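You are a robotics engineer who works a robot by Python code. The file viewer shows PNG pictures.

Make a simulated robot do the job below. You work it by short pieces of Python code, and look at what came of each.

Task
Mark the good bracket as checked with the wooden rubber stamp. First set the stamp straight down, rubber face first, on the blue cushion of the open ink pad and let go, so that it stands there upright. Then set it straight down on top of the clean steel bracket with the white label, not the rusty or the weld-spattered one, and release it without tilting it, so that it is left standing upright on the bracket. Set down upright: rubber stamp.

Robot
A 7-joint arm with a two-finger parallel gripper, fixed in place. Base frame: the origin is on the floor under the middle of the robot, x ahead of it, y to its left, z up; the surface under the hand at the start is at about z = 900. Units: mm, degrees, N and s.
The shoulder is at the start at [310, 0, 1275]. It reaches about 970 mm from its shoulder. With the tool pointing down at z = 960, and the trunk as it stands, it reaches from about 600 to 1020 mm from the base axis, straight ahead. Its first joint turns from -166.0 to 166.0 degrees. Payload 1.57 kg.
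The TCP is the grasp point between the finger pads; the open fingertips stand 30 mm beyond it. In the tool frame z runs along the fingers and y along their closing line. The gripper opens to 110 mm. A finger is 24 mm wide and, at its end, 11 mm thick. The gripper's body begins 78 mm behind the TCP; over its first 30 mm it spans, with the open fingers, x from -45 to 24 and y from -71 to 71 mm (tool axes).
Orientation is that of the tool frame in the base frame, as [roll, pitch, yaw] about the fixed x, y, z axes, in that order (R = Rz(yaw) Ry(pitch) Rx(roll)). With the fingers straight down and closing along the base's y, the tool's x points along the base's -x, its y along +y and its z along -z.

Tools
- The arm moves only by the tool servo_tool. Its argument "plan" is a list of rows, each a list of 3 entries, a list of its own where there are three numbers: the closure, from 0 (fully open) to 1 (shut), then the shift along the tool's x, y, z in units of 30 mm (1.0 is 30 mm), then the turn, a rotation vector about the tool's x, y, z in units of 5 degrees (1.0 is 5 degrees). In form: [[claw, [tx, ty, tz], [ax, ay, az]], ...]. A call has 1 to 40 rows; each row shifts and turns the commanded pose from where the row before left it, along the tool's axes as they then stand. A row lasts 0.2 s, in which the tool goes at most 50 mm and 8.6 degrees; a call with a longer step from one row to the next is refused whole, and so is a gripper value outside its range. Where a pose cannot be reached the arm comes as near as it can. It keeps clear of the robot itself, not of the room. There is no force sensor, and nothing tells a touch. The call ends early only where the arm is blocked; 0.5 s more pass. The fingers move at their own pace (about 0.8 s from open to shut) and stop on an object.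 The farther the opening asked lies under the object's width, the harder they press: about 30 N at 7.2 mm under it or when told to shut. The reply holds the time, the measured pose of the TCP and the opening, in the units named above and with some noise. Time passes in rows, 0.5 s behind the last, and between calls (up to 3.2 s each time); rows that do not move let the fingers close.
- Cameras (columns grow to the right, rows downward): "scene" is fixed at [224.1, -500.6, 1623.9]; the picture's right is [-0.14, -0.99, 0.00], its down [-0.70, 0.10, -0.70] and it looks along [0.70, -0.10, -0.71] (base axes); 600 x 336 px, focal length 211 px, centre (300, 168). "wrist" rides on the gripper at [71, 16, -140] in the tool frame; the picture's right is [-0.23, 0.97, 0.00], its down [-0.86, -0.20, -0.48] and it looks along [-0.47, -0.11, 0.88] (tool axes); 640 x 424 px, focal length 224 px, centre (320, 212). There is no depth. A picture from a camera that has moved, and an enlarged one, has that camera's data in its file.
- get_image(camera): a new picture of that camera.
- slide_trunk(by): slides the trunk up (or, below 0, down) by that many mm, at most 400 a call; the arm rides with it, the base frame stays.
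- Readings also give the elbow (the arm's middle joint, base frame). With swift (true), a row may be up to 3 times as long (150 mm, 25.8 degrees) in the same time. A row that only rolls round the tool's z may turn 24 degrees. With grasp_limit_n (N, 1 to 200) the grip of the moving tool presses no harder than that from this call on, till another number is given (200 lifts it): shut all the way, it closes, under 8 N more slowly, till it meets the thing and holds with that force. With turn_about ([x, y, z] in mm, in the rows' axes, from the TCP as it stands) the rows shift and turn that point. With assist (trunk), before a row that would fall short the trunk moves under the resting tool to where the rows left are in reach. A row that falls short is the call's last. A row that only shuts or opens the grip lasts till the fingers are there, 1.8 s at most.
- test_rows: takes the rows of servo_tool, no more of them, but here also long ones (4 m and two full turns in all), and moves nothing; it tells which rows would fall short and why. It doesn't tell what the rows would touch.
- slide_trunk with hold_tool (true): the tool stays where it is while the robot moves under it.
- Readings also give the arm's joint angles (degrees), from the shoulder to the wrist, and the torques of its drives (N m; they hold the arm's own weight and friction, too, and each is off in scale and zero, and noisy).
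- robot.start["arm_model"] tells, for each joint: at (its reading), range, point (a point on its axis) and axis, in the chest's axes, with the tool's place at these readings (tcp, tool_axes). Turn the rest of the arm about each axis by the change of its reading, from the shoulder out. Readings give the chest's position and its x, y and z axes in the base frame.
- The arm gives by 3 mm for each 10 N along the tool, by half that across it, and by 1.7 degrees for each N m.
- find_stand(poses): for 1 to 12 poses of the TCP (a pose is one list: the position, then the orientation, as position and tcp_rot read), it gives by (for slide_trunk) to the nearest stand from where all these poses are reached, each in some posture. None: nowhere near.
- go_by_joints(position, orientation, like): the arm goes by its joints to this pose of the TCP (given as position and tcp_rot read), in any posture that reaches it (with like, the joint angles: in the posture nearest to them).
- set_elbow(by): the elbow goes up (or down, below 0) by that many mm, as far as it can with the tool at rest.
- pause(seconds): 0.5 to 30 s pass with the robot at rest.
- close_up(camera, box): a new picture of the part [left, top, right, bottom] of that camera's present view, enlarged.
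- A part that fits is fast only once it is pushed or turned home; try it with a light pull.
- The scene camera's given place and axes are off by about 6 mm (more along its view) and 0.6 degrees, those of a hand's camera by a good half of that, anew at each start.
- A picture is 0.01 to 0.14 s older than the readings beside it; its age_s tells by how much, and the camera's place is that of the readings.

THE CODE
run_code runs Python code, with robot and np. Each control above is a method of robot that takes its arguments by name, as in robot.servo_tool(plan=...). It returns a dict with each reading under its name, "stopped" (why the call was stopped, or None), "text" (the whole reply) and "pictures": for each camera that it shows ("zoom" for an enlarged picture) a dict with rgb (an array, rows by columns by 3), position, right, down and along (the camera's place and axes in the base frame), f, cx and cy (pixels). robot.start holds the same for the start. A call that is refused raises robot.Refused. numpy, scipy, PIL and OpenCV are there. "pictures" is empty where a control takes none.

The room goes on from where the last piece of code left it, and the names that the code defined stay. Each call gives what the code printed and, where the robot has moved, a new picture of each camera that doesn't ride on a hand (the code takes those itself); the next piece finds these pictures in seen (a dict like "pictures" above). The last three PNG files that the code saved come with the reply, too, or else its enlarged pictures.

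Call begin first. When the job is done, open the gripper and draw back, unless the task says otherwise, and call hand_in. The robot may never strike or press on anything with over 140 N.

Request:
begin()

```text
The code runs in /workdir/runs/start0.
time: 0.0
position: [693.2, -52.4, 1207.4]
tcp_rot: [-180.0, 0.1, -179.9]
grip_width: 109.8
joint angles: [59.8, 91.5, -61.0, 120.8, -72.8, 113.7, -115.0]
joint torques: [-0.64, 17.77, 7.97, -1.2, 0.08, 0.19, 0.08]
elbow: [531.1, -311.6, 1305.3]
trunk travel left (down, up): [-450.0, 160.0]
chest position: [309.9, -0.3, 1274.4]
chest axes: [[1.0, 0.0004, -0.0006], [-0.0004, 1.0, 0.0004], [0.0006, -0.0004, 1.0]]
at 0 s; pictures: scene
```

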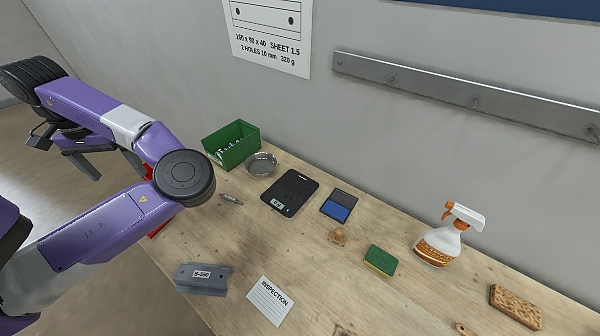

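```python
print(robot.start.keys())
print(robot.start['arm_model'])
from PIL import Image
r=robot.get_image(camera='wrist')
print(r['text'])
w=r['pictures']['wrist']
print({k:v for k,v in w.items() if k!='rgb'})
Image.fromarray(w['rgb']).save('w0.png')
r=robot.close_up(camera='scene',box=[280,170,400,270])
z=r['pictures']['zoom'];print({k:v for k,v in z.items() if k!='rgb'}, z['rgb'].shape)
Image.fromarray(z['rgb']).save('z0.png')
r=robot.close_up(camera='scene',box=[120,180,320,336])
Image.fromarray(r['pictures']['zoom']['rgb']).save('z1.png')
```

```text
dict_keys(['stopped', 'text', 'time', 'position', 'tcp_rot', 'grip_width', 'joint angles', 'joint torques', 'elbow', 'trunk travel left (down, up)', 'chest position', 'chest axes', 'pictures', 'arm_model'])
{'at': [59.77, 91.54, -61.03, 120.79, -72.78, 113.71, -114.95], 'range': [[-164.0, 164.0], [-84.0, 124.0], [-147.0, 147.0], [2.0, 147.0], [-164.0, 164.0], [-115.0, 115.0], [-172.0, 172.0]], 'point': [[-0.8, 0.5, 101.0], [-0.8, 0.5, 1.0], [56.9, -98.4, 4.1], [219.8, -311.9, 29.9], [292.6, -241.4, 83.7], [381.4, -50.4, 176.2], [381.4, -50.4, 106.2]], 'axis': [[0.0006, -0.0004, -1.0], [-0.864, -0.5035, -0.0003], [0.5033, -0.8637, 0.0275], [-0.4308, -0.2232, 0.8744], [0.3858, 0.8304, 0.4021], [-0.9068, 0.4216, -0.0006], [0.0005, -0.0004, -1.0]], 'slides': [False, False, False, False, False, False, False], 'tcp': [381.5, -50.4, -66.8], 'tool_axes': [[-1.0, -0.0003, -0.0005], [-0.0003, 1.0, -0.0004], [0.0005, -0.0004, -1.0]]}
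taken
{'position': array([ 622.1,  -33.7, 1345. ]), 'right': array([ 2.262e-01,  9.741e-01, -2.000e-04]), 'down': array([ 0.8559, -0.1986,  0.4776]), 'along': array([ 0.4652, -0.1081, -0.8786]), 'f': 224.3, 'cx': 320.0, 'cy': 212.0, 'age_s': 0.075}
{'position': array([ 224.1, -500.6, 1623.9]), 'right': array([-0.1447, -0.9895,  0.    ]), 'down': array([-0.7042,  0.103 , -0.7025]), 'along': array([ 0.6951, -0.1016, -0.7117]), 'f': 709.2, 'cx': 165.6, 'cy': -6.7, 'age_s': 0.09} (336, 600, 3)
at 0 s; pictures: w0.png, z0.png, z1.png
```

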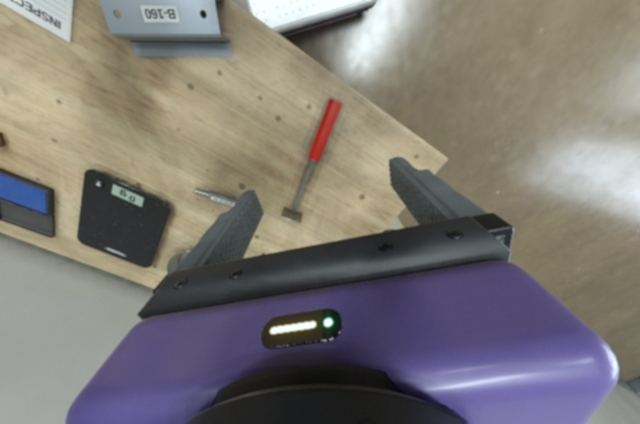

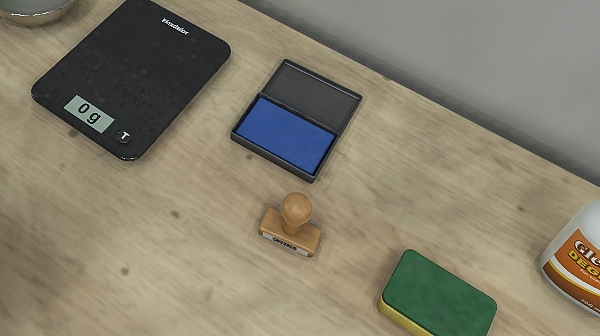

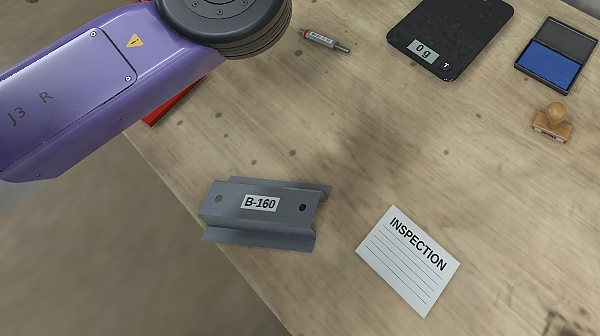

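```python
def save(p,n): Image.fromarray(p['rgb']).save(n)
def zoom(cam,box,n):
    z=robot.close_up(camera=cam,box=box)['pictures']['zoom']; save(z,n); return z
zA=zoom('scene',[420,230,600,336],'z0.png')
zS=zoom('scene',[300,190,400,246+4],'z1.png')
zB=zoom('scene',[155,250,255,306],'z2.png')
def ray(p,u,v):
    d=p['along']+p['right']*(u-p['cx'])/p['f']+p['down']*(v-p['cy'])/p['f']
    return np.array(p['position']),d/np.linalg.norm(d)
def hit(p,u,v,z):
    o,d=ray(p,u,v); return o+d*(z-o[2])/d[2]
def proj(p,X):
    q=np.array(X)-p['position']; a=q@p['along']
    return np.array([p['cx']+p['f']*(q@p['right'])/a,p['cy']+p['f']*(q@p['down'])/a])
sc=robot.start['pictures']['scene']
for n,uv in dict(stamp=(337,240),pad=(336,211),br=(203,275),sponge=(380,262),spray=(437,255),rust=(515,305)).items(): print(n,hit(sc,*uv,900))
```

```text
stamp [ 550.97379246 -683.15492305  900.        ]
pad [ 670.38437565 -711.77872853  900.        ]
br [ 498.43470977 -225.8393465   900.        ]
sponge [ 454.93415081 -804.94029466  900.        ]
spray [  448.93892475 -1007.66599639   900.        ]
rust [  280.34124382 -1146.95607128   900.        ]
at 0 s; pictures: z0.png, z1.png, z2.png
```

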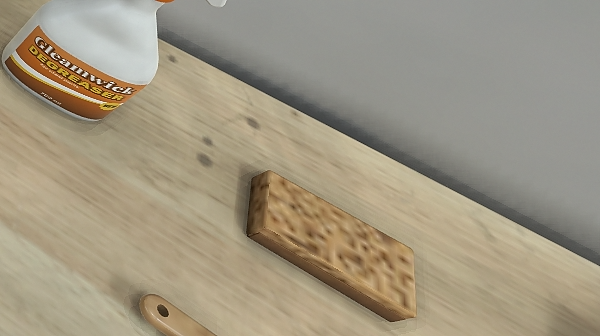

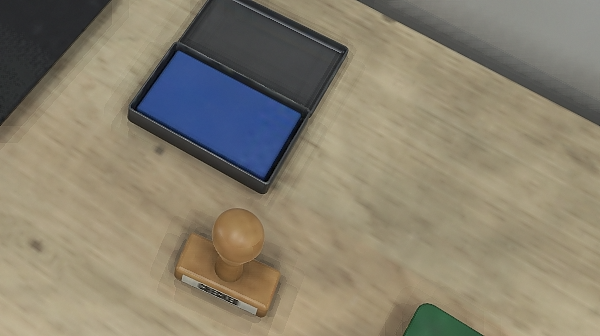

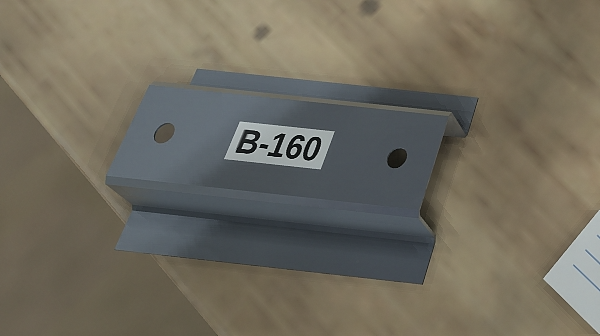

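```python
from scipy.spatial.transform import Rotation as Rot
for uv in [(265,141),(360,190),(470,247),(598,313)]: print('wall',hit(sc,*uv,900))
for uv in [(140,240),(215,334)]: print('front',hit(sc,*uv,900))
for uv in [(107,183),(151,85),(451,112),(418,214)]: print('br top',hit(zB,*uv,940))
for uv in [(115,251),(196,68),(477,97),(423,284)]: print('br fl',hit(zB,*uv,900))
for uv in [(176,277),(263,316)]: print('stamp bot',hit(zS,*uv,903))
for uv in [(191,234),(281,272)]: print('stamp top back',hit(zS,*uv,922))
print('knob',hit(zS,238,235,965))
for uv in [(137,107),(177,50),(302,113),(265,179)]: print('pad',hit(zS,*uv,912))
print(robot.find_stand(poses=[[551,-683,960,180,0,130],[670,-711,980,180,0,130],[498,-226,1000,180,0,180],[551,-683,1150,180,0,130]]))
```

```text
wall [1166.04916942 -443.22869341  900.        ]
wall [ 759.55447677 -843.78273743  900.        ]
wall [  458.10139682 -1139.30991286   900.        ]
wall [  228.4244363  -1366.00917431   900.        ]
front [653.72966523  19.51913431 900.        ]
front [ 338.40794967 -284.24034358  900.        ]
br top [ 480.35463797 -154.64305723  940.        ]
br top [ 526.64234053 -164.48572596  940.        ]
br top [ 490.11021638 -321.00113073  940.        ]
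br top [ 443.65120368 -309.0872745   940.        ]
br fl [ 461.29571885 -147.16274182  900.        ]
br fl [ 550.34383325 -167.41965489  900.        ]
br fl [ 511.66810065 -323.98501996  900.        ]
br fl [ 423.56091473 -303.64519661  900.        ]
stamp bot [ 556.30749055 -650.40567578  903.        ]
stamp bot [ 523.27850907 -698.29327595  903.        ]
stamp top back [ 574.56353738 -662.87680773  922.        ]
stamp top back [ 541.24469704 -712.41706953  922.        ]
knob [ 548.35695484 -680.81460625  965.        ]
pad [ 680.20344334 -651.18761452  912.        ]
pad [ 724.56752821 -691.05299595  912.        ]
pad [ 658.43196064 -765.52442664  912.        ]
pad [ 611.52896041 -724.5320931   912.        ]
{'stopped': None, 'text': 'by: None', 'by': None, 'pictures': {}}
at 0 s; pictures: scene
```

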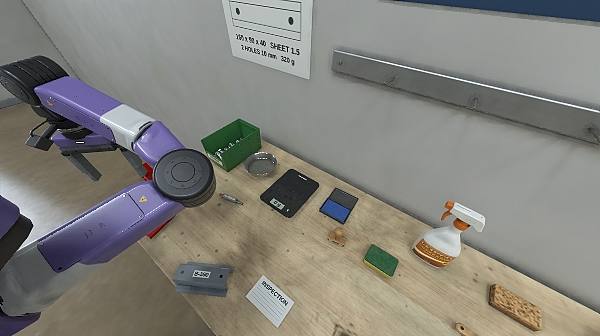

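```python
for name,p in dict(stamp=[549,-681,955],stamphi=[549,-681,1080],pad=[668,-708,970],padhi=[668,-708,1050],br=[485,-238,995],brhi=[485,-238,1080]).items():
    for yaw in [180,145,135,90,55,-35,-125]:
        print(name,yaw,robot.find_stand(poses=[p+[180,0,yaw]])['text'])
```

```text
stamp 180 by: None
stamp 145 by: None
stamp 135 by: None
stamp 90 by: None
stamp 55 by: None
stamp -35 by: None
stamp -125 by: None
stamphi 180 by: None
stamphi 145 by: None
stamphi 135 by: None
stamphi 90 by: None
stamphi 55 by: None
stamphi -35 by: None
stamphi -125 by: None
pad 180 by: None
pad 145 by: None
pad 135 by: None
pad 90 by: None
pad 55 by: None
pad -35 by: None
pad -125 by: None
padhi 180 by: None
padhi 145 by: None
padhi 135 by: None
padhi 90 by: None
padhi 55 by: None
padhi -35 by: None
padhi -125 by: None
br 180 by: 0.0
br 145 by: 0.0
br 135 by: 0.0
br 90 by: 0.0
br 55 by: 0.0
br -35 by: 0.0
br -125 by: 0.0
brhi 180 by: 0.0
brhi 145 by: 0.0
brhi 135 by: 0.0
brhi 90 by: 0.0
brhi 55 by: 0.0
brhi -35 by: 0.0
brhi -125 by: 0.0
at 0 s; pictures: scene
```

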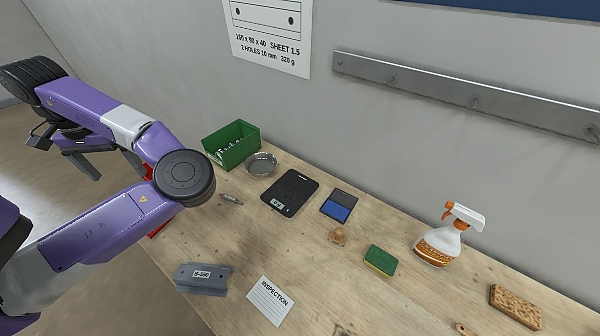

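```python
def Rt(head,tilt,flip=False):
    R0=np.diag([1.,-1,-1]) if flip else np.diag([-1.,1,-1])
    return Rot.from_euler('z',head,degrees=True).as_matrix()@Rot.from_euler('y',-tilt,degrees=True).as_matrix()@R0
def rpy(R): return [float(a) for a in Rot.from_matrix(R).as_euler('xyz',degrees=True)]
def fs(*ps): return robot.find_stand(poses=[[float(a) for a in p]+rpy(R) for p,R in ps])['by']
for tilt in [20,25,30,35,40]:
    for head in [-35,-50,-65,-80]:
        R=Rt(head,tilt)
        print(tilt,head,'stamp',fs(([549,-681,955],R),([549,-681,1050],R)),'pad',fs(([668,-708,965],R),([668,-708,1030],R)))
for tilt in [25,30,35,40]:
    print(tilt,[(h,fs(([485,-238,990],Rt(h,tilt)),([485,-238,1050],Rt(h,tilt)))) for h in [-120,-90,-60,-35,-15,0,20,45]])
```

```text
20 -35 stamp 0.0 pad None
20 -50 stamp 0.0 pad None
20 -65 stamp 0.0 pad None
20 -80 stamp 0.0 pad None
25 -35 stamp 0.0 pad None
25 -50 stamp 0.0 pad None
25 -65 stamp 0.0 pad None
25 -80 stamp 0.0 pad None
30 -35 stamp 0.0 pad None
30 -50 stamp 0.0 pad 0.0
30 -65 stamp 0.0 pad 0.0
30 -80 stamp 0.0 pad 0.0
35 -35 stamp 0.0 pad 0.0
35 -50 stamp 0.0 pad -100.0
35 -65 stamp 0.0 pad -100.0
35 -80 stamp 0.0 pad -100.0
40 -35 stamp -100.0 pad -100.0
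40 -50 stamp -100.0 pad -100.0
40 -65 stamp 0.0 pad -100.0
40 -80 stamp 0.0 pad -100.0
25 [(-120, 100.0), (-90, -300.0), (-60, -300.0), (-35, None), (-15, None), (0, None), (20, 0.0), (45, 0.0)]
30 [(-120, 100.0), (-90, -300.0), (-60, -400.0), (-35, None), (-15, None), (0, None), (20, 0.0), (45, 0.0)]
35 [(-120, 100.0), (-90, -300.0), (-60, None), (-35, None), (-15, None), (0, None), (20, 0.0), (45, 0.0)]
40 [(-120, 100.0), (-90, -400.0), (-60, None), (-35, None), (-15, None), (0, None), (20, 0.0), (45, 0.0)]
at 0 s; pictures: scene
```

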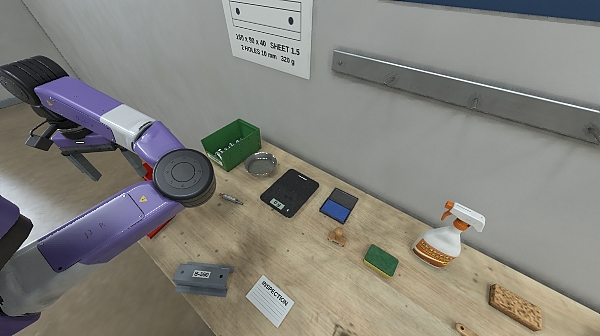

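```python
AM=robot.start['arm_model']
q0=np.array(AM['at']);PT=np.array(AM['point']);AX=np.array(AM['axis']);AX/=np.linalg.norm(AX,axis=1)[:,None]
RNG=np.array(AM['range'])
def fk(q,chest=np.array([310,0,1274.4])):
    R=np.eye(3);t=np.zeros(3);pts=[]
    for i in range(7):
        pts.append(R@PT[i]+t+chest)
        Ri=Rot.from_rotvec(AX[i]*np.radians(q[i]-q0[i])).as_matrix()
        t=t+R@(PT[i]-Ri@PT[i]);R=R@Ri
    return R@np.array(AM['tcp'])+t+chest,R@np.array(AM['tool_axes']).T,pts
state={'r':robot.start,'claw':0.0}
def cur():
    r=state['r']; return np.array(r['position'],float),Rot.from_euler('xyz',r['tcp_rot'],degrees=True).as_matrix()
def rows_to(p0,R0,p1,R1,claw,step=25,ang=5,ease=True):
    p1=np.array(p1,float)
    rv=Rot.from_matrix(R0.T@R1).as_rotvec()
    n=max(1,int(np.ceil(max(np.linalg.norm(p1-p0)/step,np.degrees(np.linalg.norm(rv))/ang))))
    if ease and n>2:
        w=np.array([.35,.7]+[1]*(n-1)+[.7,.35])
    else: w=np.ones(n)
    s=np.concatenate([[0],np.cumsum(w)/w.sum()])
    rows=[]
    for a,b in zip(s[:-1],s[1:]):
        Ra=R0@Rot.from_rotvec(rv*a).as_matrix()
        rows.append([float(claw),[float(x) for x in Ra.T@((p1-p0)*(b-a))/30],[float(x) for x in np.degrees(rv*(b-a))/5]])
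    return rows
def show(r):
    print({k:r.get(k) for k in ['stopped','time','position','tcp_rot','grip_width','joint angles','elbow','chest position']})
def run(rows,**kw):
    for i in range(0,len(rows),40):
        r=robot.servo_tool(plan=rows[i:i+40],**kw); state['r']=r
        if r['stopped']: print('STOP',r['text']); break
    show(r); return r
def move(p,R=None,step=25,ang=5,**kw):
    p0,R0=cur()
    return run(rows_to(p0,R0,p,R0 if R is None else R,state['claw'],step,ang),**kw)
def test(*wps,step=40,ang=8):
    p0,R0=cur();rows=[]
    for p,R in wps:
        rows+=rows_to(p0,R0,p,R,state['claw'],step,ang,False);p0,R0=np.array(p,float),R
    print(len(rows),robot.test_rows(plan=rows)['text'])
def wrist(n):
    w=robot.get_image(camera='wrist')['pictures']['wrist'];save(w,n);return w
test(([600,-330,1150],Rt(-30,10)),([520,-600,1100],Rt(-60,28)),([549,-681,960],Rt(-60,32)),([549,-681,1020],Rt(-60,32)),([668,-708,1020],Rt(-60,32)),([668,-708,965],Rt(-60,32)))
```

```text
29 every row is in reach
at 0 s; pictures: scene
```

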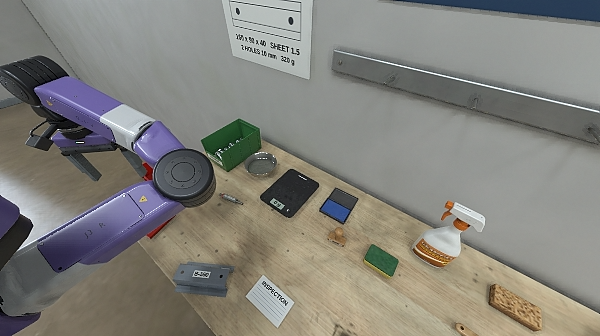

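```python
w0=w
move([600,-300,1150],Rt(-30,5),step=35,ang=6)
w1=wrist('w1.png')
```

```text
{'stopped': None, 'time': 3.3, 'position': [598.6, -298.5, 1150.6], 'tcp_rot': [-179.8, 4.9, 149.8], 'grip_width': 109.8, 'joint angles': [103.3, 96.1, -74.2, 123.4, -80.1, 96.7, -128.2], 'elbow': [259.1, -378.6, 1326.1], 'chest position': [310.3, -1.3, 1275.3]}
at 3 s; pictures: scene, w1.png
```

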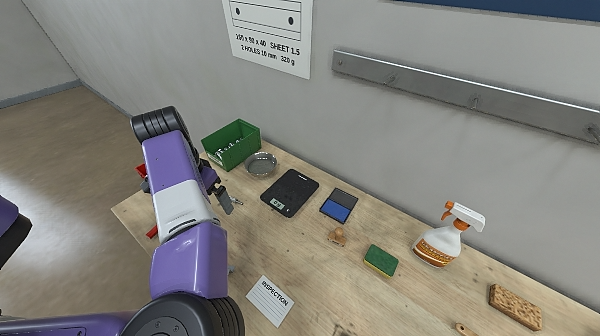

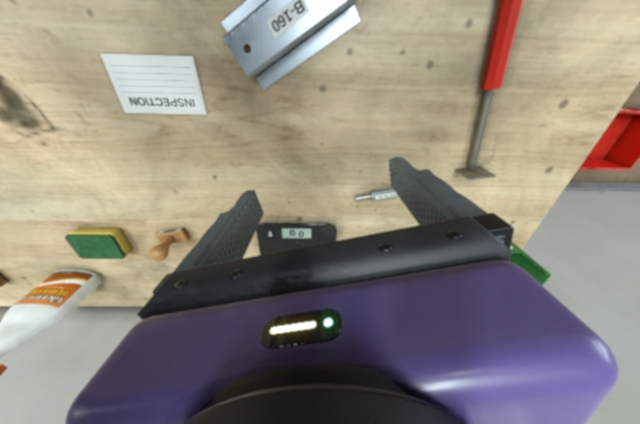

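```python
move([530,-600,1090],Rt(-60,28),step=35,ang=6)
w2=wrist('w2.png')
print(proj(w2,[549,-681,930]))
```

```text
{'stopped': None, 'time': 6.5, 'position': [531.5, -601.0, 1088.0], 'tcp_rot': [-179.9, 27.8, 120.3], 'grip_width': 109.8, 'joint angles': [117.2, 85.4, -82.0, 98.6, -111.6, 77.4, -138.8], 'elbow': [172.2, -353.8, 1255.2], 'chest position': [310.6, -0.8, 1279.5]}
[302.06372896 150.25998881]
at 7 s; pictures: scene, w2.png
```

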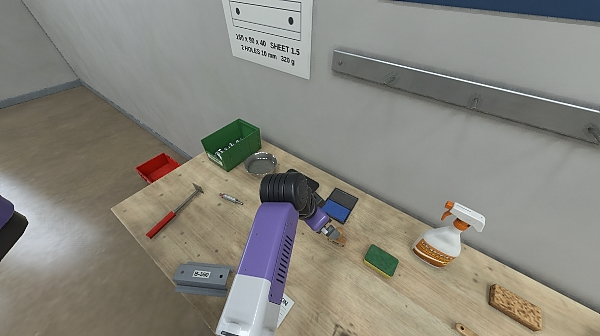

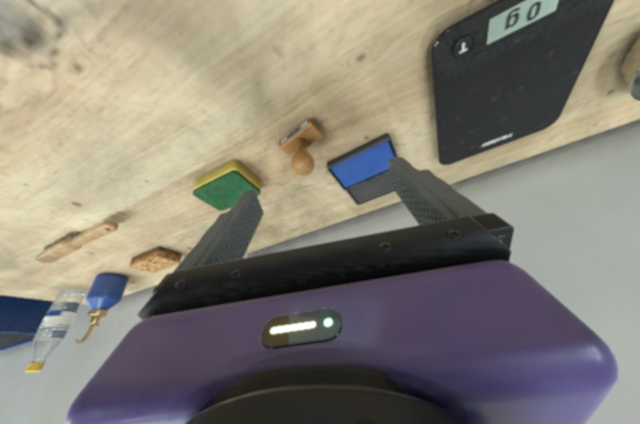

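```python
views={}
def wz(name,X,hw=53,hh=35):
    w=robot.get_image(camera='wrist')['pictures']['wrist']
    u,v=proj(w,X); u=int(np.clip(round(u),hw,640-hw));v=int(np.clip(round(v),hh,424-hh))
    z=zoom('wrist',[u-hw,v-hh,u+hw,v+hh],name+'.png'); z['tcp']=cur(); views[name]=z; return z
z=wz('a_st',[549,-681,930]); print({k:v for k,v in z.items() if k!='rgb'},z['rgb'].shape)
z=wz('a_pad',[668,-708,912])
move([520,-625,1020],Rt(-60,30))
z=wz('b_st',[549,-681,930])
```

```text
{'position': array([ 480.6, -480.9, 1179.2]), 'right': array([0.9422, 0.3186, 0.1036]), 'down': array([ 0.0986, -0.5592,  0.8231]), 'along': array([ 0.3202, -0.7653, -0.5583]), 'f': 1354.5, 'cx': 428.7, 'cy': 586.3, 'age_s': 0.085, 'tcp': (array([ 531.5, -601. , 1088. ]), array([[-0.44629554,  0.86380492,  0.23379768],
       [ 0.76374328,  0.50382405, -0.4035561 ],
       [-0.46638664, -0.00154388, -0.88457963]]))} (424, 640, 3)
{'stopped': None, 'time': 8.2, 'position': [519.2, -623.4, 1020.0], 'tcp_rot': [179.5, 30.2, 119.8], 'grip_width': 109.8, 'joint angles': [118.8, 80.4, -86.5, 96.0, -117.6, 70.1, -140.8], 'elbow': [162.1, -348.1, 1211.9], 'chest position': [310.6, -1.9, 1271.7]}
at 8 s; pictures: scene, a_st.png, a_pad.png, b_st.png
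```

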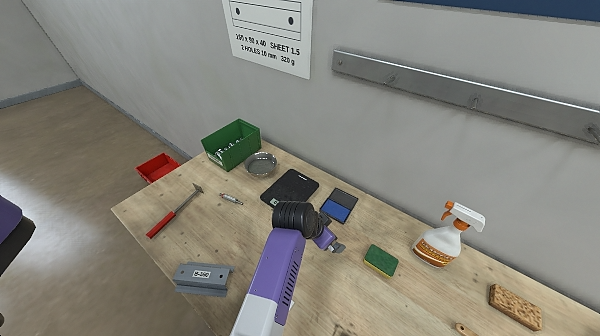

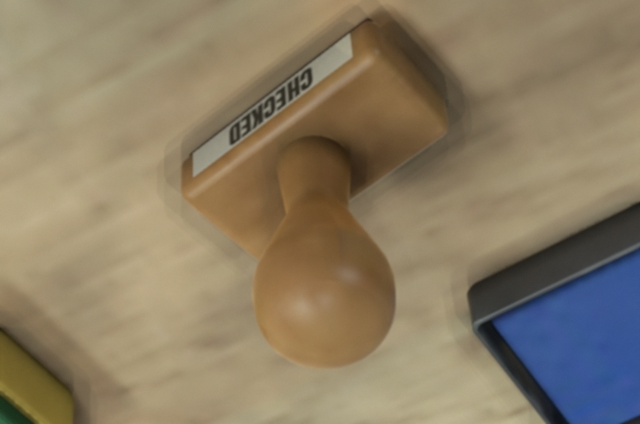

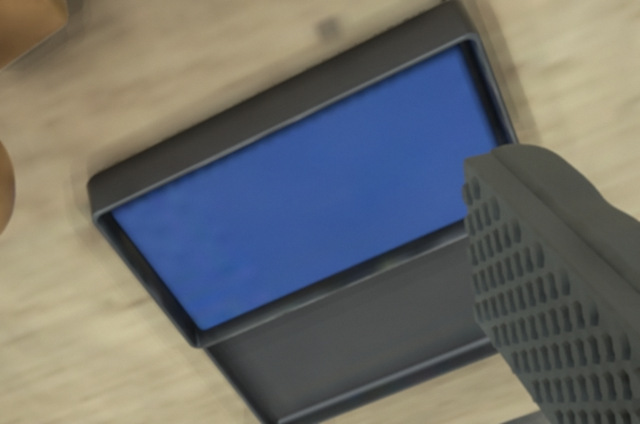

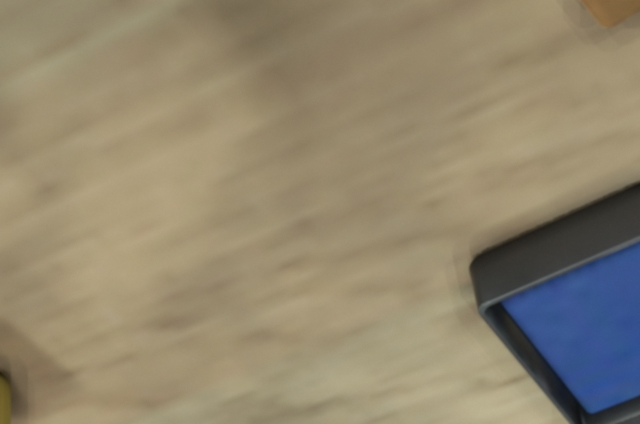

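```python
w3=wrist('w3.png')
print({k:v for k,v in w3.items() if k!='rgb'})
print({k:v for k,v in views['b_st'].items() if k!='rgb'})
zoom('scene',[290,190,400,270],'z1.png')
```

```text
{'position': array([ 467.9, -500.9, 1105.6]), 'right': array([0.9414, 0.315 , 0.1206]), 'down': array([ 0.0707, -0.5341,  0.8425]), 'along': array([ 0.3297, -0.7846, -0.525 ]), 'f': 224.3, 'cx': 320.0, 'cy': 212.0, 'age_s': 0.079}
{'position': array([ 467.9, -500.9, 1105.6]), 'right': array([0.9414, 0.315 , 0.1206]), 'down': array([ 0.0707, -0.5341,  0.8425]), 'along': array([ 0.3297, -0.7846, -0.525 ]), 'f': 1354.5, 'cx': 326.0, 'cy': 453.5, 'age_s': 0.079, 'tcp': (array([ 519.2, -623.4, 1020. ]), array([[-0.42952207,  0.86555088,  0.25755088],
       [ 0.74998782,  0.5007642 , -0.43214985],
       [-0.50301995,  0.00754212, -0.86424189]]))}
at 8 s; pictures: w3.png, z1.png
```

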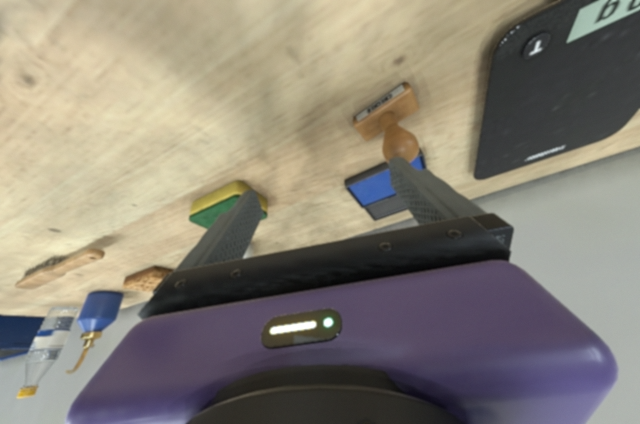

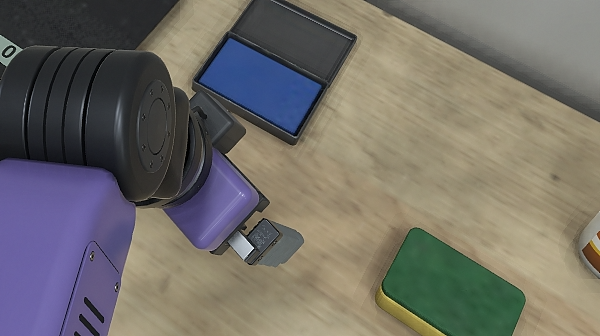

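```python
print(hit(w3,386,112,915), hit(w3,400,145,960))
za=views['a_st']
print('old',hit(za,315,160,920),hit(za,325,297,960))
def tri(obs):
    A=np.zeros((3,3));b=np.zeros(3)
    for p,u,v in obs:
        o,d=ray(p,u,v);M=np.eye(3)-np.outer(d,d);A+=M;b+=M@o
    X=np.linalg.solve(A,b)
    return X,[np.round(proj(p,X)-[u,v],1).tolist() for p,u,v in obs]
print('old knob',tri([(za,325,297),(zS,238,235)]))
print('pad corner',tri([(views['a_pad'],112,213),(zS,265,179),(views['b_st'],501,305)]))
r=robot.pause(seconds=1.0);state['r']=r;show(r)
w4=wrist('w4.png')
z=wz('b_st2',hit(w3,392,125,930))
```

```text
[ 594.62174945 -600.87722041  915.        ] [ 595.77729198 -602.6529321   960.        ]
old [ 546.51857418 -674.20507592  920.        ] [ 547.658675  -678.8966394  960.       ]
old knob (array([ 550.07230146, -682.14739477,  957.71440444]), [[6.1, 5.1], [-0.3, 3.0]])
pad corner (array([ 612.97728163, -725.43372257,  907.93439363]), [[2.8, 3.4], [-0.3, 1.1], [-1.4, -1.7]])
{'stopped': None, 'time': 9.5, 'position': [519.9, -623.1, 1019.1], 'tcp_rot': [179.6, 30.2, 119.8], 'grip_width': 109.8, 'joint angles': [118.8, 80.3, -86.6, 95.9, -117.6, 70.0, -140.8], 'elbow': [162.1, -348.1, 1211.9], 'chest position': [310.6, -1.9, 1271.7]}
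at 9 s; pictures: scene, w4.png, b_st2.png
```

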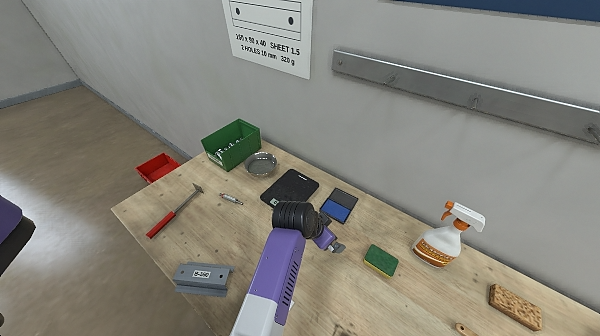

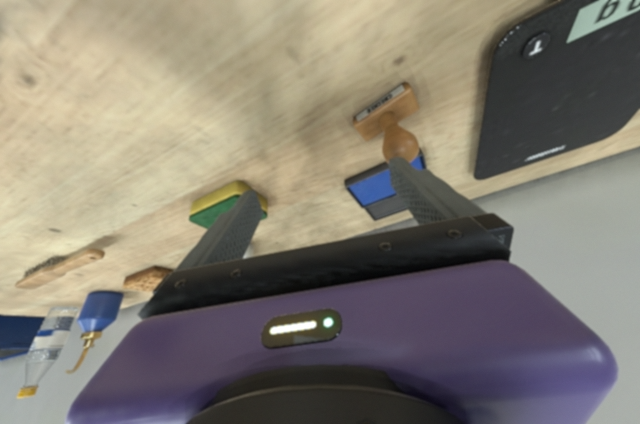

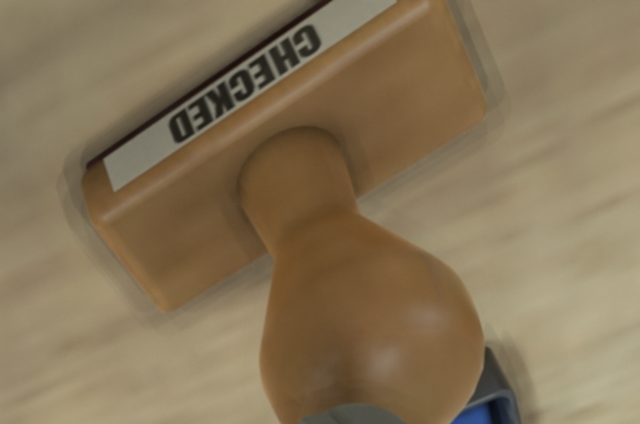

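```python
move([520,-615,1050],Rt(-60,30))
S=np.array([597,-603,935.])
move([580,-570,1045],Rt(-60,30))
z=wz('c_st',S,64,42)
move([555,-590,1045],Rt(-35,20))
z=wz('d_st',S,64,42)
move([610,-560,1045],Rt(-85,20))
z=wz('e_st',S,64,42)
```

```text
{'stopped': None, 'time': 10.3, 'position': [517.5, -614.6, 1049.2], 'tcp_rot': [-179.9, 29.9, 120.1], 'grip_width': 109.8, 'joint angles': [119.0, 83.2, -84.8, 98.1, -115.0, 72.8, -139.7], 'elbow': [159.4, -351.6, 1231.3], 'chest position': [310.6, -1.9, 1271.7]}
{'stopped': None, 'time': 12.2, 'position': [582.4, -571.0, 1046.8], 'tcp_rot': [-179.9, 29.9, 120.1], 'grip_width': 109.8, 'joint angles': [112.8, 82.3, -85.6, 102.3, -119.5, 76.3, -129.5], 'elbow': [201.9, -363.2, 1228.3], 'chest position': [310.9, -0.8, 1276.0]}
{'stopped': None, 'time': 14.3, 'position': [554.0, -591.3, 1045.4], 'tcp_rot': [179.9, 20.4, 144.5], 'grip_width': 109.8, 'joint angles': [113.1, 84.6, -84.2, 88.7, -99.2, 75.6, -169.4], 'elbow': [194.1, -364.6, 1243.4], 'chest position': [310.9, -0.9, 1276.0]}
{'stopped': None, 'time': 17.3, 'position': [610.8, -558.0, 1045.0], 'tcp_rot': [-179.7, 19.9, 95.1], 'grip_width': 109.8, 'joint angles': [100.5, 88.2, -86.6, 91.4, -111.2, 88.6, -104.7], 'elbow': [277.6, -383.1, 1254.7], 'chest position': [310.5, -1.8, 1263.6]}
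at 17 s; pictures: scene, c_st.png, d_st.png, e_st.png
```

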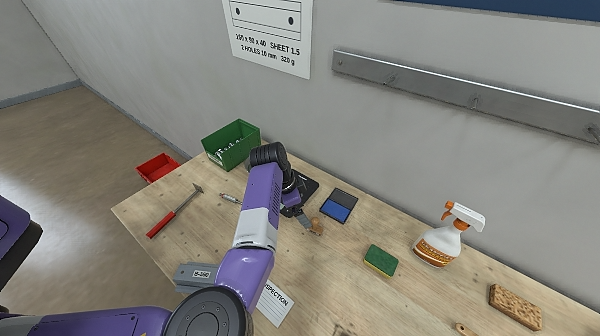

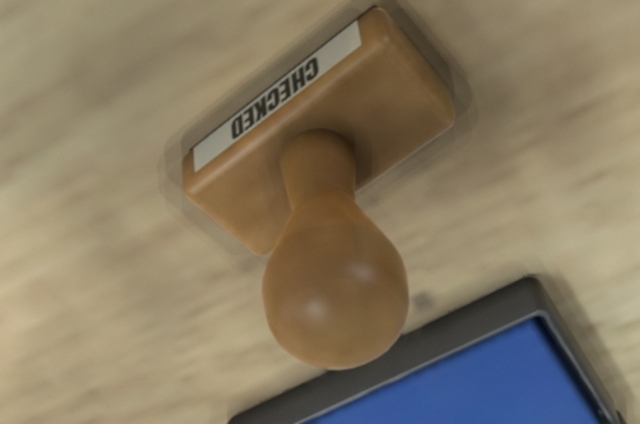

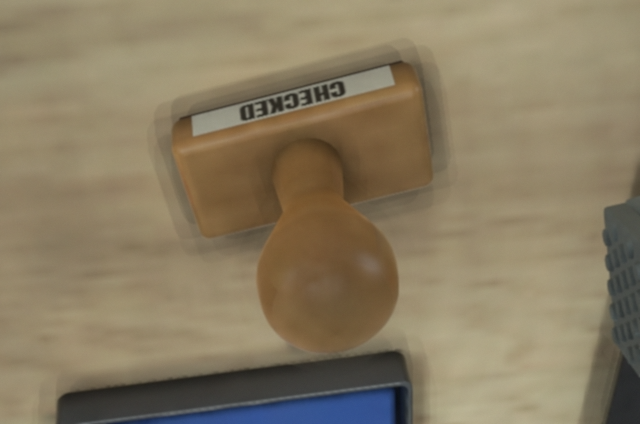

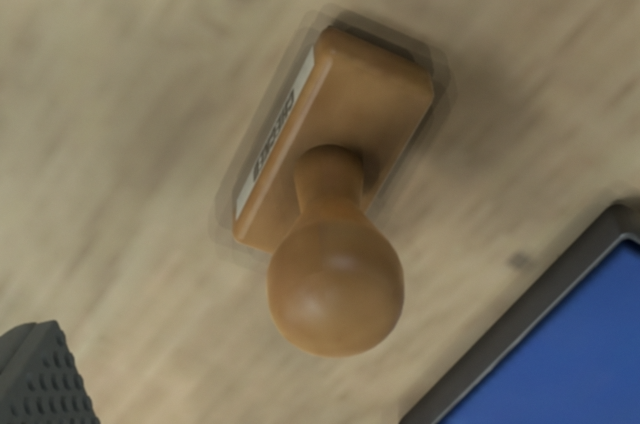

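```python
c,d,e,b2=views['c_st'],views['d_st'],views['e_st'],views['b_st2']
K,res=tri([(c,335.5,297),(d,328,282),(e,335.5,288),(b2,372,358)]);print('knob',K,res)
for p,rr in [(c,73),(d,70),(e,68)]: print('r',rr/p['f']*((K-p['position'])@p['along']))
L1,res=tri([(c,192,151),(d,191,117),(b2,103,160)]);print(L1,res)
L2,res=tri([(c,195,172),(d,193,136),(e,235,221),(b2,114,191)]);print(L2,res)
L3,res=tri([(c,358,21),(d,389,66),(e,313,47)]);print(L3,res)
L4,res=tri([(c,361,45),(d,395,85),(e,314,64)]);print(L4,res)
print('dir',np.degrees(np.arctan2(*(L4-L2)[[1,0]])),np.linalg.norm(L4-L2))
print('spot',tri([(c,420,301),(e,519,261),(views['a_pad'],329,29),(zS,160,151)]))
print('padcorner',tri([(c,539,317),(e,625,240),(views['a_pad'],467,41),(d,394,390)]))
for uv in [(183,190),(262,256),(456,115),(383,25)]: print(hit(c,*uv,918))
for uv in [(173,148),(207,239),(433,183),(417,78)]: print(hit(d,*uv,918))
```

```text
knob [ 599.00748462 -606.06532312  959.02226787] [[-1.1, 3.4], [0.9, 5.9], [-1.5, -2.6], [-1.6, -7.8]]
r 15.454415989289453
r 15.480591449681512
r 15.238244285732163
[ 572.29461319 -617.66885292  903.96175249] [[-1.6, 1.2], [0.8, 4.2], [-0.6, -6.7]]
[ 572.63548937 -617.96188863  912.21643701] [[-2.3, 4.3], [0.5, 5.3], [-1.0, -4.1], [-0.5, -5.5]]
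[ 600.61330942 -577.32970865  903.30672578] [[-2.8, 3.3], [-0.3, 4.9], [-1.9, -6.8]]
[ 600.60838865 -577.33355357  911.75304852] [[-1.5, 2.4], [-0.6, 4.1], [-1.9, -5.3]]
dir 55.45231073568731 49.329093165915594
spot (array([ 649.80289731, -661.34696441,  895.43975248]), [[0.7, 6.5], [5.3, -0.9], [-0.5, 0.8], [-1.3, 3.8]])
padcorner (array([ 676.56524652, -645.69708467,  910.44312506]), [[-4.4, 3.7], [2.2, -3.0], [-1.9, -1.9], [2.6, 1.2]])
[ 570.13921792 -617.78789457  918.        ]
[ 592.80614825 -633.00987043  918.        ]
[ 624.85472665 -583.82984433  918.        ]
[ 601.76092747 -567.77045117  918.        ]
[ 567.55188552 -619.85253518  918.        ]
[ 590.78007355 -634.81098397  918.        ]
[ 623.57668538 -586.69485507  918.        ]
[ 599.20876857 -570.38338256  918.        ]
at 17 s; pictures: none, as the robot has not moved
```

```python
for tilt in [30,34]:
    print(tilt,[(h,fs(([485,-238,998],Rt(h,tilt)),([485,-238,1060],Rt(h,tilt)))) for h in [-135,-150,-165,180,165,150,135,120,100]])
for tilt in [28,30,32,34]:
    print(tilt,[(h,fs(([668,-705,968],Rt(h,tilt)),([668,-705,1010],Rt(h,tilt)))) for h in [-35,-45,-55,-65,-75,-85,-95]])
R1=Rt(-52,33);R2=Rt(-60,33)
test(([580,-580,1010],R1),([599,-606,959],R1),([599,-606,1010],R1),([668,-705,1010],R2),([668,-705,968],R2))
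test(([668,-705,1020],R2),([600,-520,1080],Rt(-100,33)),([540,-350,1080],Rt(-160,33)),([485,-238,1060],Rt(-205,33)),([485,-238,998],Rt(-205,33)))
```

```text
30 [(-135, 0.0), (-150, 0.0), (-165, 0.0), (180, 0.0), (165, 0.0), (150, 0.0), (135, 0.0), (120, 0.0), (100, 0.0)]
34 [(-135, 0.0), (-150, 0.0), (-165, 0.0), (180, 0.0), (165, 0.0), (150, 0.0), (135, 0.0), (120, 0.0), (100, 0.0)]
28 [(-35, None), (-45, 0.0), (-55, 0.0), (-65, 0.0), (-75, 0.0), (-85, -100.0), (-95, None)]
30 [(-35, -100.0), (-45, 0.0), (-55, 0.0), (-65, 0.0), (-75, 0.0), (-85, 0.0), (-95, None)]
32 [(-35, 0.0), (-45, 0.0), (-55, 0.0), (-65, 0.0), (-75, 0.0), (-85, 0.0), (-95, -100.0)]
34 [(-35, 0.0), (-45, 0.0), (-55, 0.0), (-65, 0.0), (-75, 0.0), (-85, 0.0), (-95, 0.0)]
15 every row is in reach
26 every row is in reach
at 17 s; pictures: scene
```

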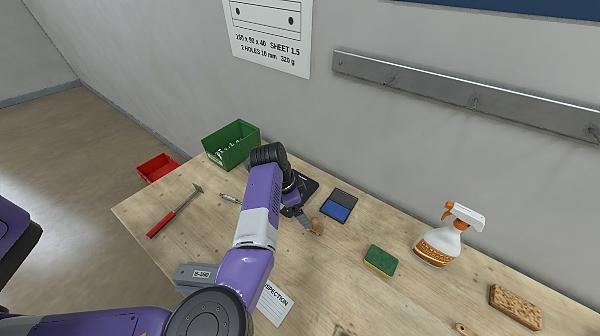

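```python
def goto(p,R,step=20,ang=5,n=2,tol=0.9,**kw):
    r=move(p,R,step,ang,**kw)
    for i in range(n):
        p0,R0=cur()
        if np.linalg.norm(p0-p)<tol or r['stopped']: break
        r=move(p,R,step,ang,**kw)
    return r
def grip(width,n=5,**kw):
    state['claw']=float(np.clip(1-width/110,0,1))
    return run([[state['claw'],[0,0,0],[0,0,0]]]*n,**kw)
pre=K-65*R1[:,2]
move(pre,R1)
grip(60)
w5=wrist('w5.png')
z=wz('f_st',K,96,64)
p0,R0=cur()
print(proj(z,K),R0.T@(K-p0))
```

```text
{'stopped': None, 'time': 19.9, 'position': [576.8, -578.1, 1014.2], 'tcp_rot': [179.9, 33.0, 127.9], 'grip_width': 109.8, 'joint angles': [116.4, 82.5, -90.5, 102.6, -119.1, 65.7, -137.4], 'elbow': [177.7, -356.9, 1216.0], 'chest position': [309.7, -1.9, 1265.4]}
{'stopped': None, 'time': 21.7, 'position': [577.0, -577.9, 1014.2], 'tcp_rot': [180.0, 32.9, 128.1], 'grip_width': 60.3, 'joint angles': [116.4, 82.5, -90.5, 102.6, -118.9, 65.7, -137.4], 'elbow': [177.7, -356.9, 1216.0], 'chest position': [309.7, -1.9, 1265.4]}
[320.72583676 210.9193058 ] [-3.99750876e-02 -6.05544078e-02  6.57433773e+01]
at 22 s; pictures: scene, w5.png, f_st.png
```

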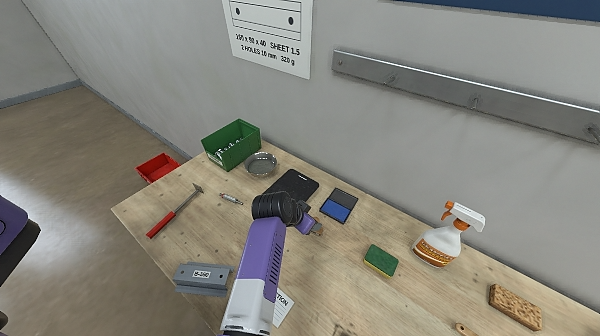

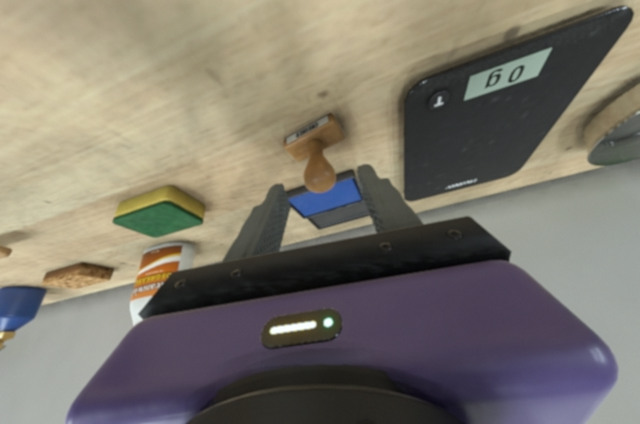

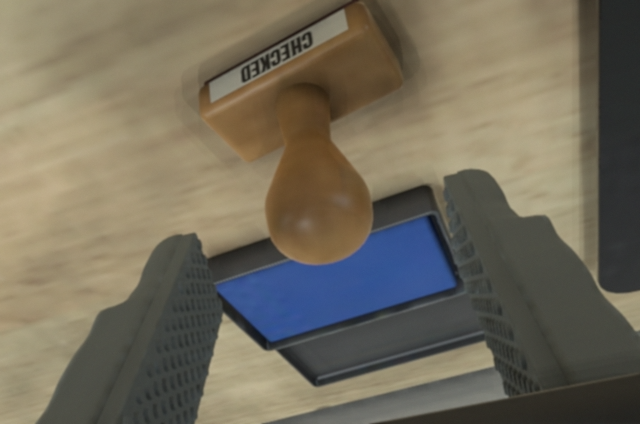

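```python
f=views['f_st'];p0,R0=f['tcp']
def hit_tool(p,u,v,axis,val):
    p0,R0=p['tcp'];o,d=ray(p,u,v);o=R0.T@(o-p0);d=R0.T@d
    return o+d*(val-o[axis])/d[axis]
for uv in [(195,234),(445,177)]: print(hit_tool(f,*uv,2,30))
print(R0.T@(f['position']-p0))
import cv2
def overlay(p,pts,n,s=2):
    im=cv2.resize(np.ascontiguousarray(p['rgb']),None,fx=s,fy=s,interpolation=cv2.INTER_CUBIC)
    for X in pts:
        u,v=proj(p,X)*s; cv2.circle(im,(int(u),int(v)),3,(255,0,0),-1)
    Image.fromarray(im).save(n)
overlay(f,[p0+R0@np.array([x,y,z]) for x in (-12,0,12) for y in (-30.15,30.15) for z in (30,15,0,-15)]+[K],'ov.png')
```

```text
[ 13.623695   -28.19011778  30.        ]
[13.74967967 32.92657984 30.        ]
[  70.9023074    16.34405682 -139.12524793]
at 22 s; pictures: ov.png
```

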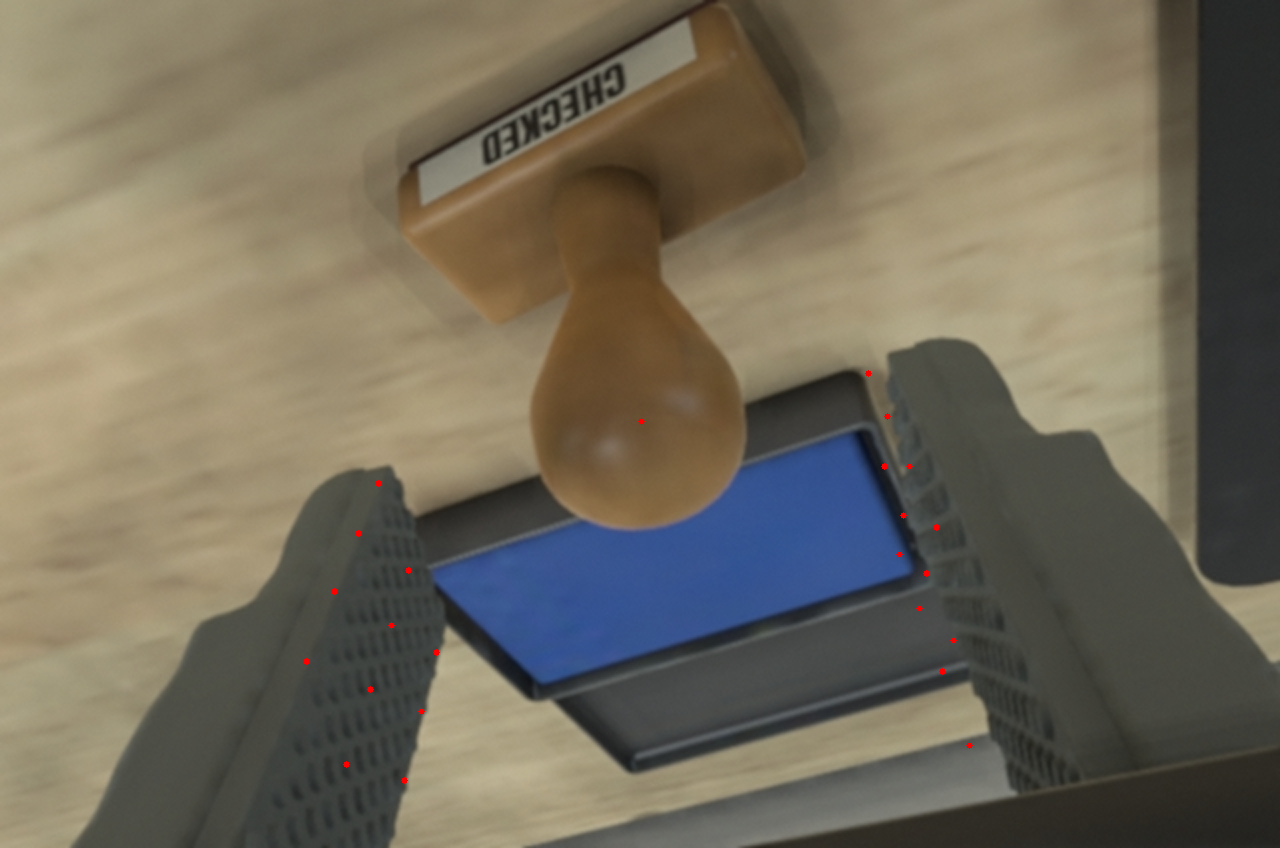

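```python
from scipy.optimize import least_squares
obs={
 'K':[('c_st',335.5,297),('d_st',328,282),('e_st',335.5,288),('b_st2',372,358),('f_st',319,211)],
 'L1':[('c_st',192,151),('d_st',191,117),('b_st2',103,160),('f_st',208.5,83)],
 'L2':[('c_st',195,172),('d_st',193,136),('e_st',235,221),('b_st2',114,191),('f_st',211,103)],
 'L3':[('c_st',358,21),('d_st',389,66),('e_st',313,47),('f_st',344.5,9)],
 'L4':[('c_st',361,45),('d_st',395,85),('e_st',314,64),('f_st',348,28)],
 'spot':[('c_st',420,301),('e_st',519,261),('a_pad',329,29)],
 'P1':[('c_st',539,317),('e_st',625,240),('a_pad',467,41),('d_st',394,390),('f_st',428,216)],
 'P2':[('a_pad',112,213),('b_st',501,305),('a_st',492,322),('f_st',216,286)],
 'P3':[('a_pad',203,330),('b_st',591,414),('f_st',271,342)],
}
def corr(p,dc,dv=np.zeros(6)):
    p0,R0=p['tcp'];q=dict(p)
    Rc=R0@Rot.from_rotvec(np.radians(dc[3:])).as_matrix()@R0.T
    Rv=Rot.from_rotvec(np.radians(dv[3:])).as_matrix()
    q['position']=p0+Rv@(p['position']+R0@dc[:3]-p0)+dv[:3]
    for k in ('right','down','along'): q[k]=Rv@Rc@p[k]
    return q
def BA(obs):
    names=list(obs);vn=sorted({o[0] for v in obs.values() for o in v})
    X0=[tri([(views[n],u,v) for n,u,v in obs[k]])[0] for k in names]
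    def fun(x):
        dc=x[:6];dv=x[6:6+6*len(vn)].reshape(-1,6);X=x[6+6*len(vn):].reshape(-1,3)
        cams={n:corr(views[n],dc,dv[i]) for i,n in enumerate(vn)}
        r=[dc/[3,3,3,.35,.35,.35],(dv/[.5,.5,.5,.15,.15,.15]).ravel()]
        for k,Xk in zip(names,X):
            for n,u,v in obs[k]: r.append((proj(cams[n],Xk)-[u,v])/1.5)
        ff=corr(views['f_st'],dc)
        a=hit_tool(ff,195,234,2,30);b=hit_tool(ff,445,177,2,30)
        r.append([(a[1]+b[1])/2/0.4,((a[0]+b[0])/2-12)/1.0,(b[1]-a[1]-60.5)/0.8])
        return np.concatenate(r)
    s=least_squares(fun,np.concatenate([np.zeros(6+6*len(vn)),np.ravel(X0)]))
    print('cost',s.cost,'dc',s.x[:6].round(2))
    return s.x[:6],dict(zip(names,s.x[6+6*len(vn):].reshape(-1,3)))
dc,PX=BA(obs)
for k,v in PX.items(): print(k,v.round(1))
print(R0.T@(PX['K']-p0))
fc=corr(f,dc)
print([hit(fc,*uv,PX['P1'][2]).round(1) for uv in [(428,216),(216,286),(271,342),(457,286)]])
```

```text
cost 18.20914573492697 dc [-1.   -1.98 -0.05  0.23 -0.06 -0.25]
K [ 596.8 -607.7  960.7]
L1 [ 570.1 -619.6  906.5]
L2 [ 570.4 -619.7  914.5]
L3 [ 598.2 -579.4  905.7]
L4 [ 598.2 -579.4  914.1]
spot [ 645.7 -661.1  898.6]
P1 [ 673.6 -646.9  912.9]
P2 [ 609.8 -725.7  910. ]
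P3 [ 655.4 -765.3  910.8]
[-0.91456755 -2.77753125 64.2790725 ]
[array([ 673.9, -648.5,  912.9]), array([ 609.7, -721.6,  912.9]), array([ 654.4, -763. ,  912.9]), array([ 718.8, -689.6,  912.9])]
at 22 s; pictures: none, as the robot has not moved
```

```python
K=PX['K']
move(K-35*R1[:,2],R1,step=12)
goto(K-2*R1[:,2],R1,step=10)
grip(44)
z=wz('g_st',K+[0,0,-15],112,74)
g=corr(z,dc);p0,R0=g['tcp']
overlay(g,[p0+R0@np.array([x,y,z]) for x in (-12,0,12) for y in (-22,22) for z in (30,15,0,-15)]+[K,PX['L2'],PX['L4']],'ov.png')
```

```text
{'stopped': None, 'time': 23.3, 'position': [584.6, -594.1, 990.0], 'tcp_rot': [180.0, 32.9, 128.1], 'grip_width': 60.3, 'joint angles': [114.4, 80.9, -92.0, 98.0, -120.1, 63.1, -139.1], 'elbow': [190.1, -361.1, 1203.9], 'chest position': [309.7, -1.9, 1265.4]}
{'stopped': None, 'time': 25.0, 'position': [596.8, -606.8, 961.1], 'tcp_rot': [179.9, 32.9, 127.9], 'grip_width': 60.3, 'joint angles': [112.0, 78.9, -93.6, 93.2, -121.6, 60.3, -140.2], 'elbow': [203.3, -360.1, 1193.3], 'chest position': [309.8, -1.9, 1265.4]}
{'stopped': None, 'time': 25.6, 'position': [595.8, -605.7, 962.3], 'tcp_rot': [179.9, 33.5, 127.8], 'grip_width': 60.3, 'joint angles': [112.4, 78.8, -93.7, 93.8, -122.3, 60.0, -139.7], 'elbow': [203.1, -360.1, 1191.8], 'chest position': [309.7, -1.9, 1265.4]}
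{'stopped': None, 'time': 26.0, 'position': [596.4, -606.9, 962.9], 'tcp_rot': [-179.9, 33.1, 128.3], 'grip_width': 60.3, 'joint angles': [112.0, 79.1, -93.7, 93.4, -121.9, 60.4, -140.0], 'elbow': [205.7, -361.4, 1192.6], 'chest position': [309.8, -1.9, 1265.4]}
{'stopped': None, 'time': 27.4, 'position': [596.7, -607.1, 962.5], 'tcp_rot': [179.9, 32.8, 127.9], 'grip_width': 44.5, 'joint angles': [111.8, 79.2, -93.5, 92.9, -121.1, 60.4, -140.4], 'elbow': [205.7, -362.7, 1195.0], 'chest position': [309.8, -1.9, 1265.4]}
at 27 s; pictures: scene, g_st.png, ov.png
```

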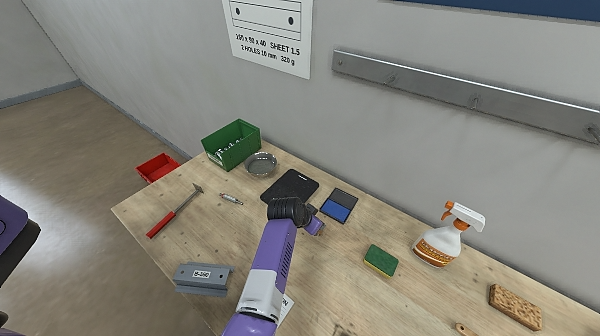

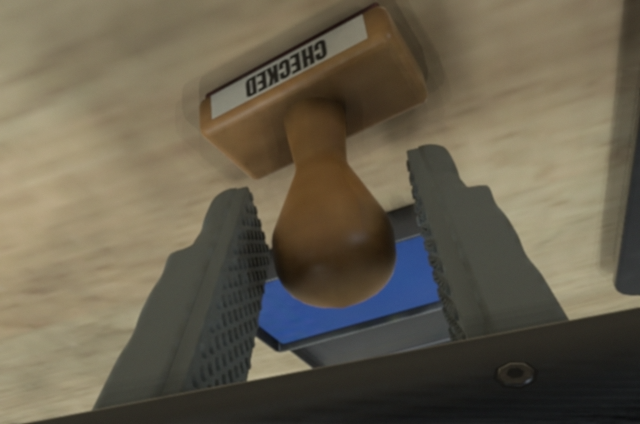

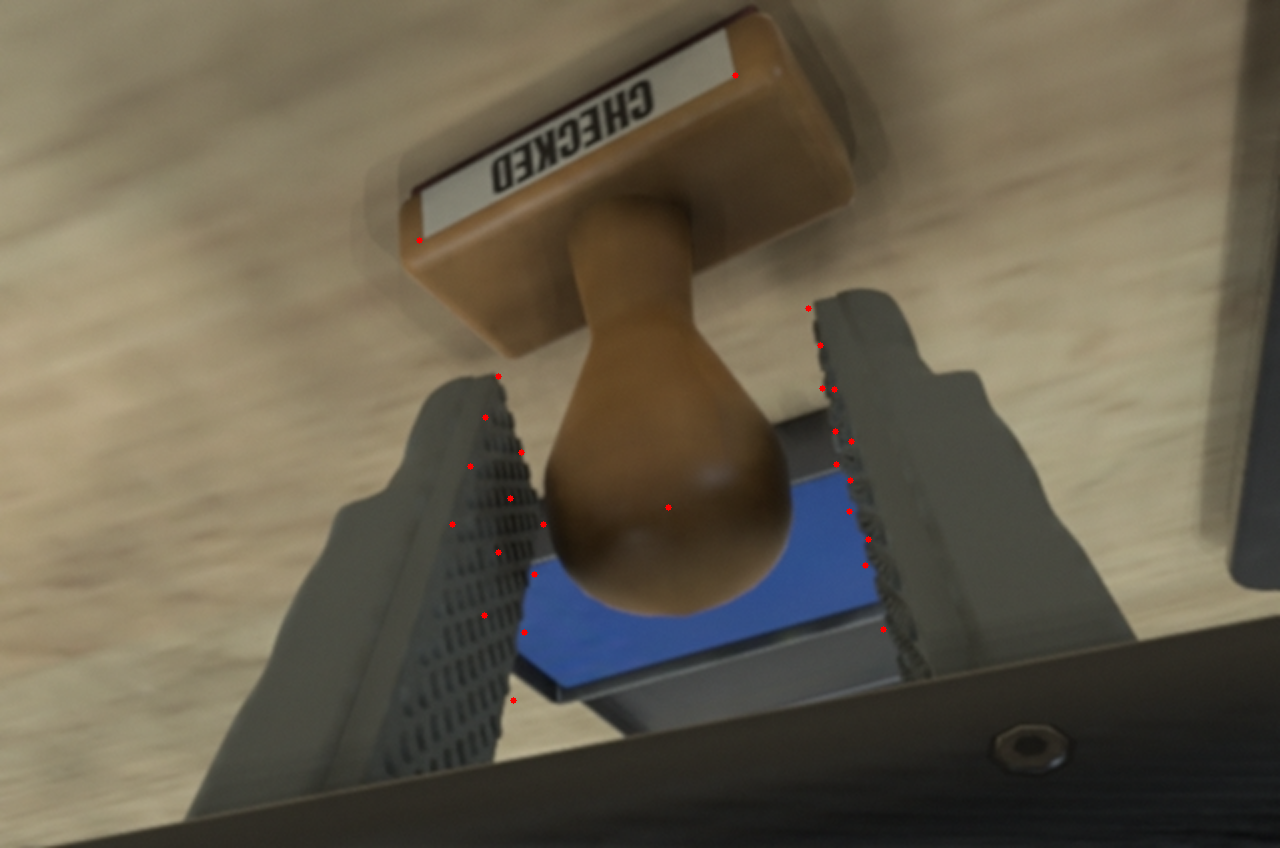

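```python
grip(36,n=3)
state['claw']=1.0
run([[1.0,[0,0,0],[0,0,0]]]*7,grasp_limit_n=20)
pg,Rg=cur()
z=wz('h_st',K+[0,0,-15],112,74)
g=corr(z,dc)
overlay(g,[K,PX['L1'],PX['L2'],PX['L3'],PX['L4']],'ov.png')
```

```text
{'stopped': None, 'time': 28.4, 'position': [596.7, -607.4, 962.7], 'tcp_rot': [-180.0, 32.9, 128.0], 'grip_width': 36.5, 'joint angles': [111.8, 79.2, -93.6, 93.0, -121.4, 60.4, -140.3], 'elbow': [205.7, -362.7, 1195.0], 'chest position': [309.8, -1.9, 1265.4]}
{'stopped': None, 'time': 30.4, 'position': [596.7, -607.1, 962.7], 'tcp_rot': [-179.9, 32.8, 128.0], 'grip_width': 30.3, 'joint angles': [111.8, 79.2, -93.6, 93.0, -121.2, 60.5, -140.3], 'elbow': [205.7, -362.7, 1195.0], 'chest position': [309.8, -1.9, 1265.4]}
at 30 s; pictures: scene, h_st.png, ov.png
```

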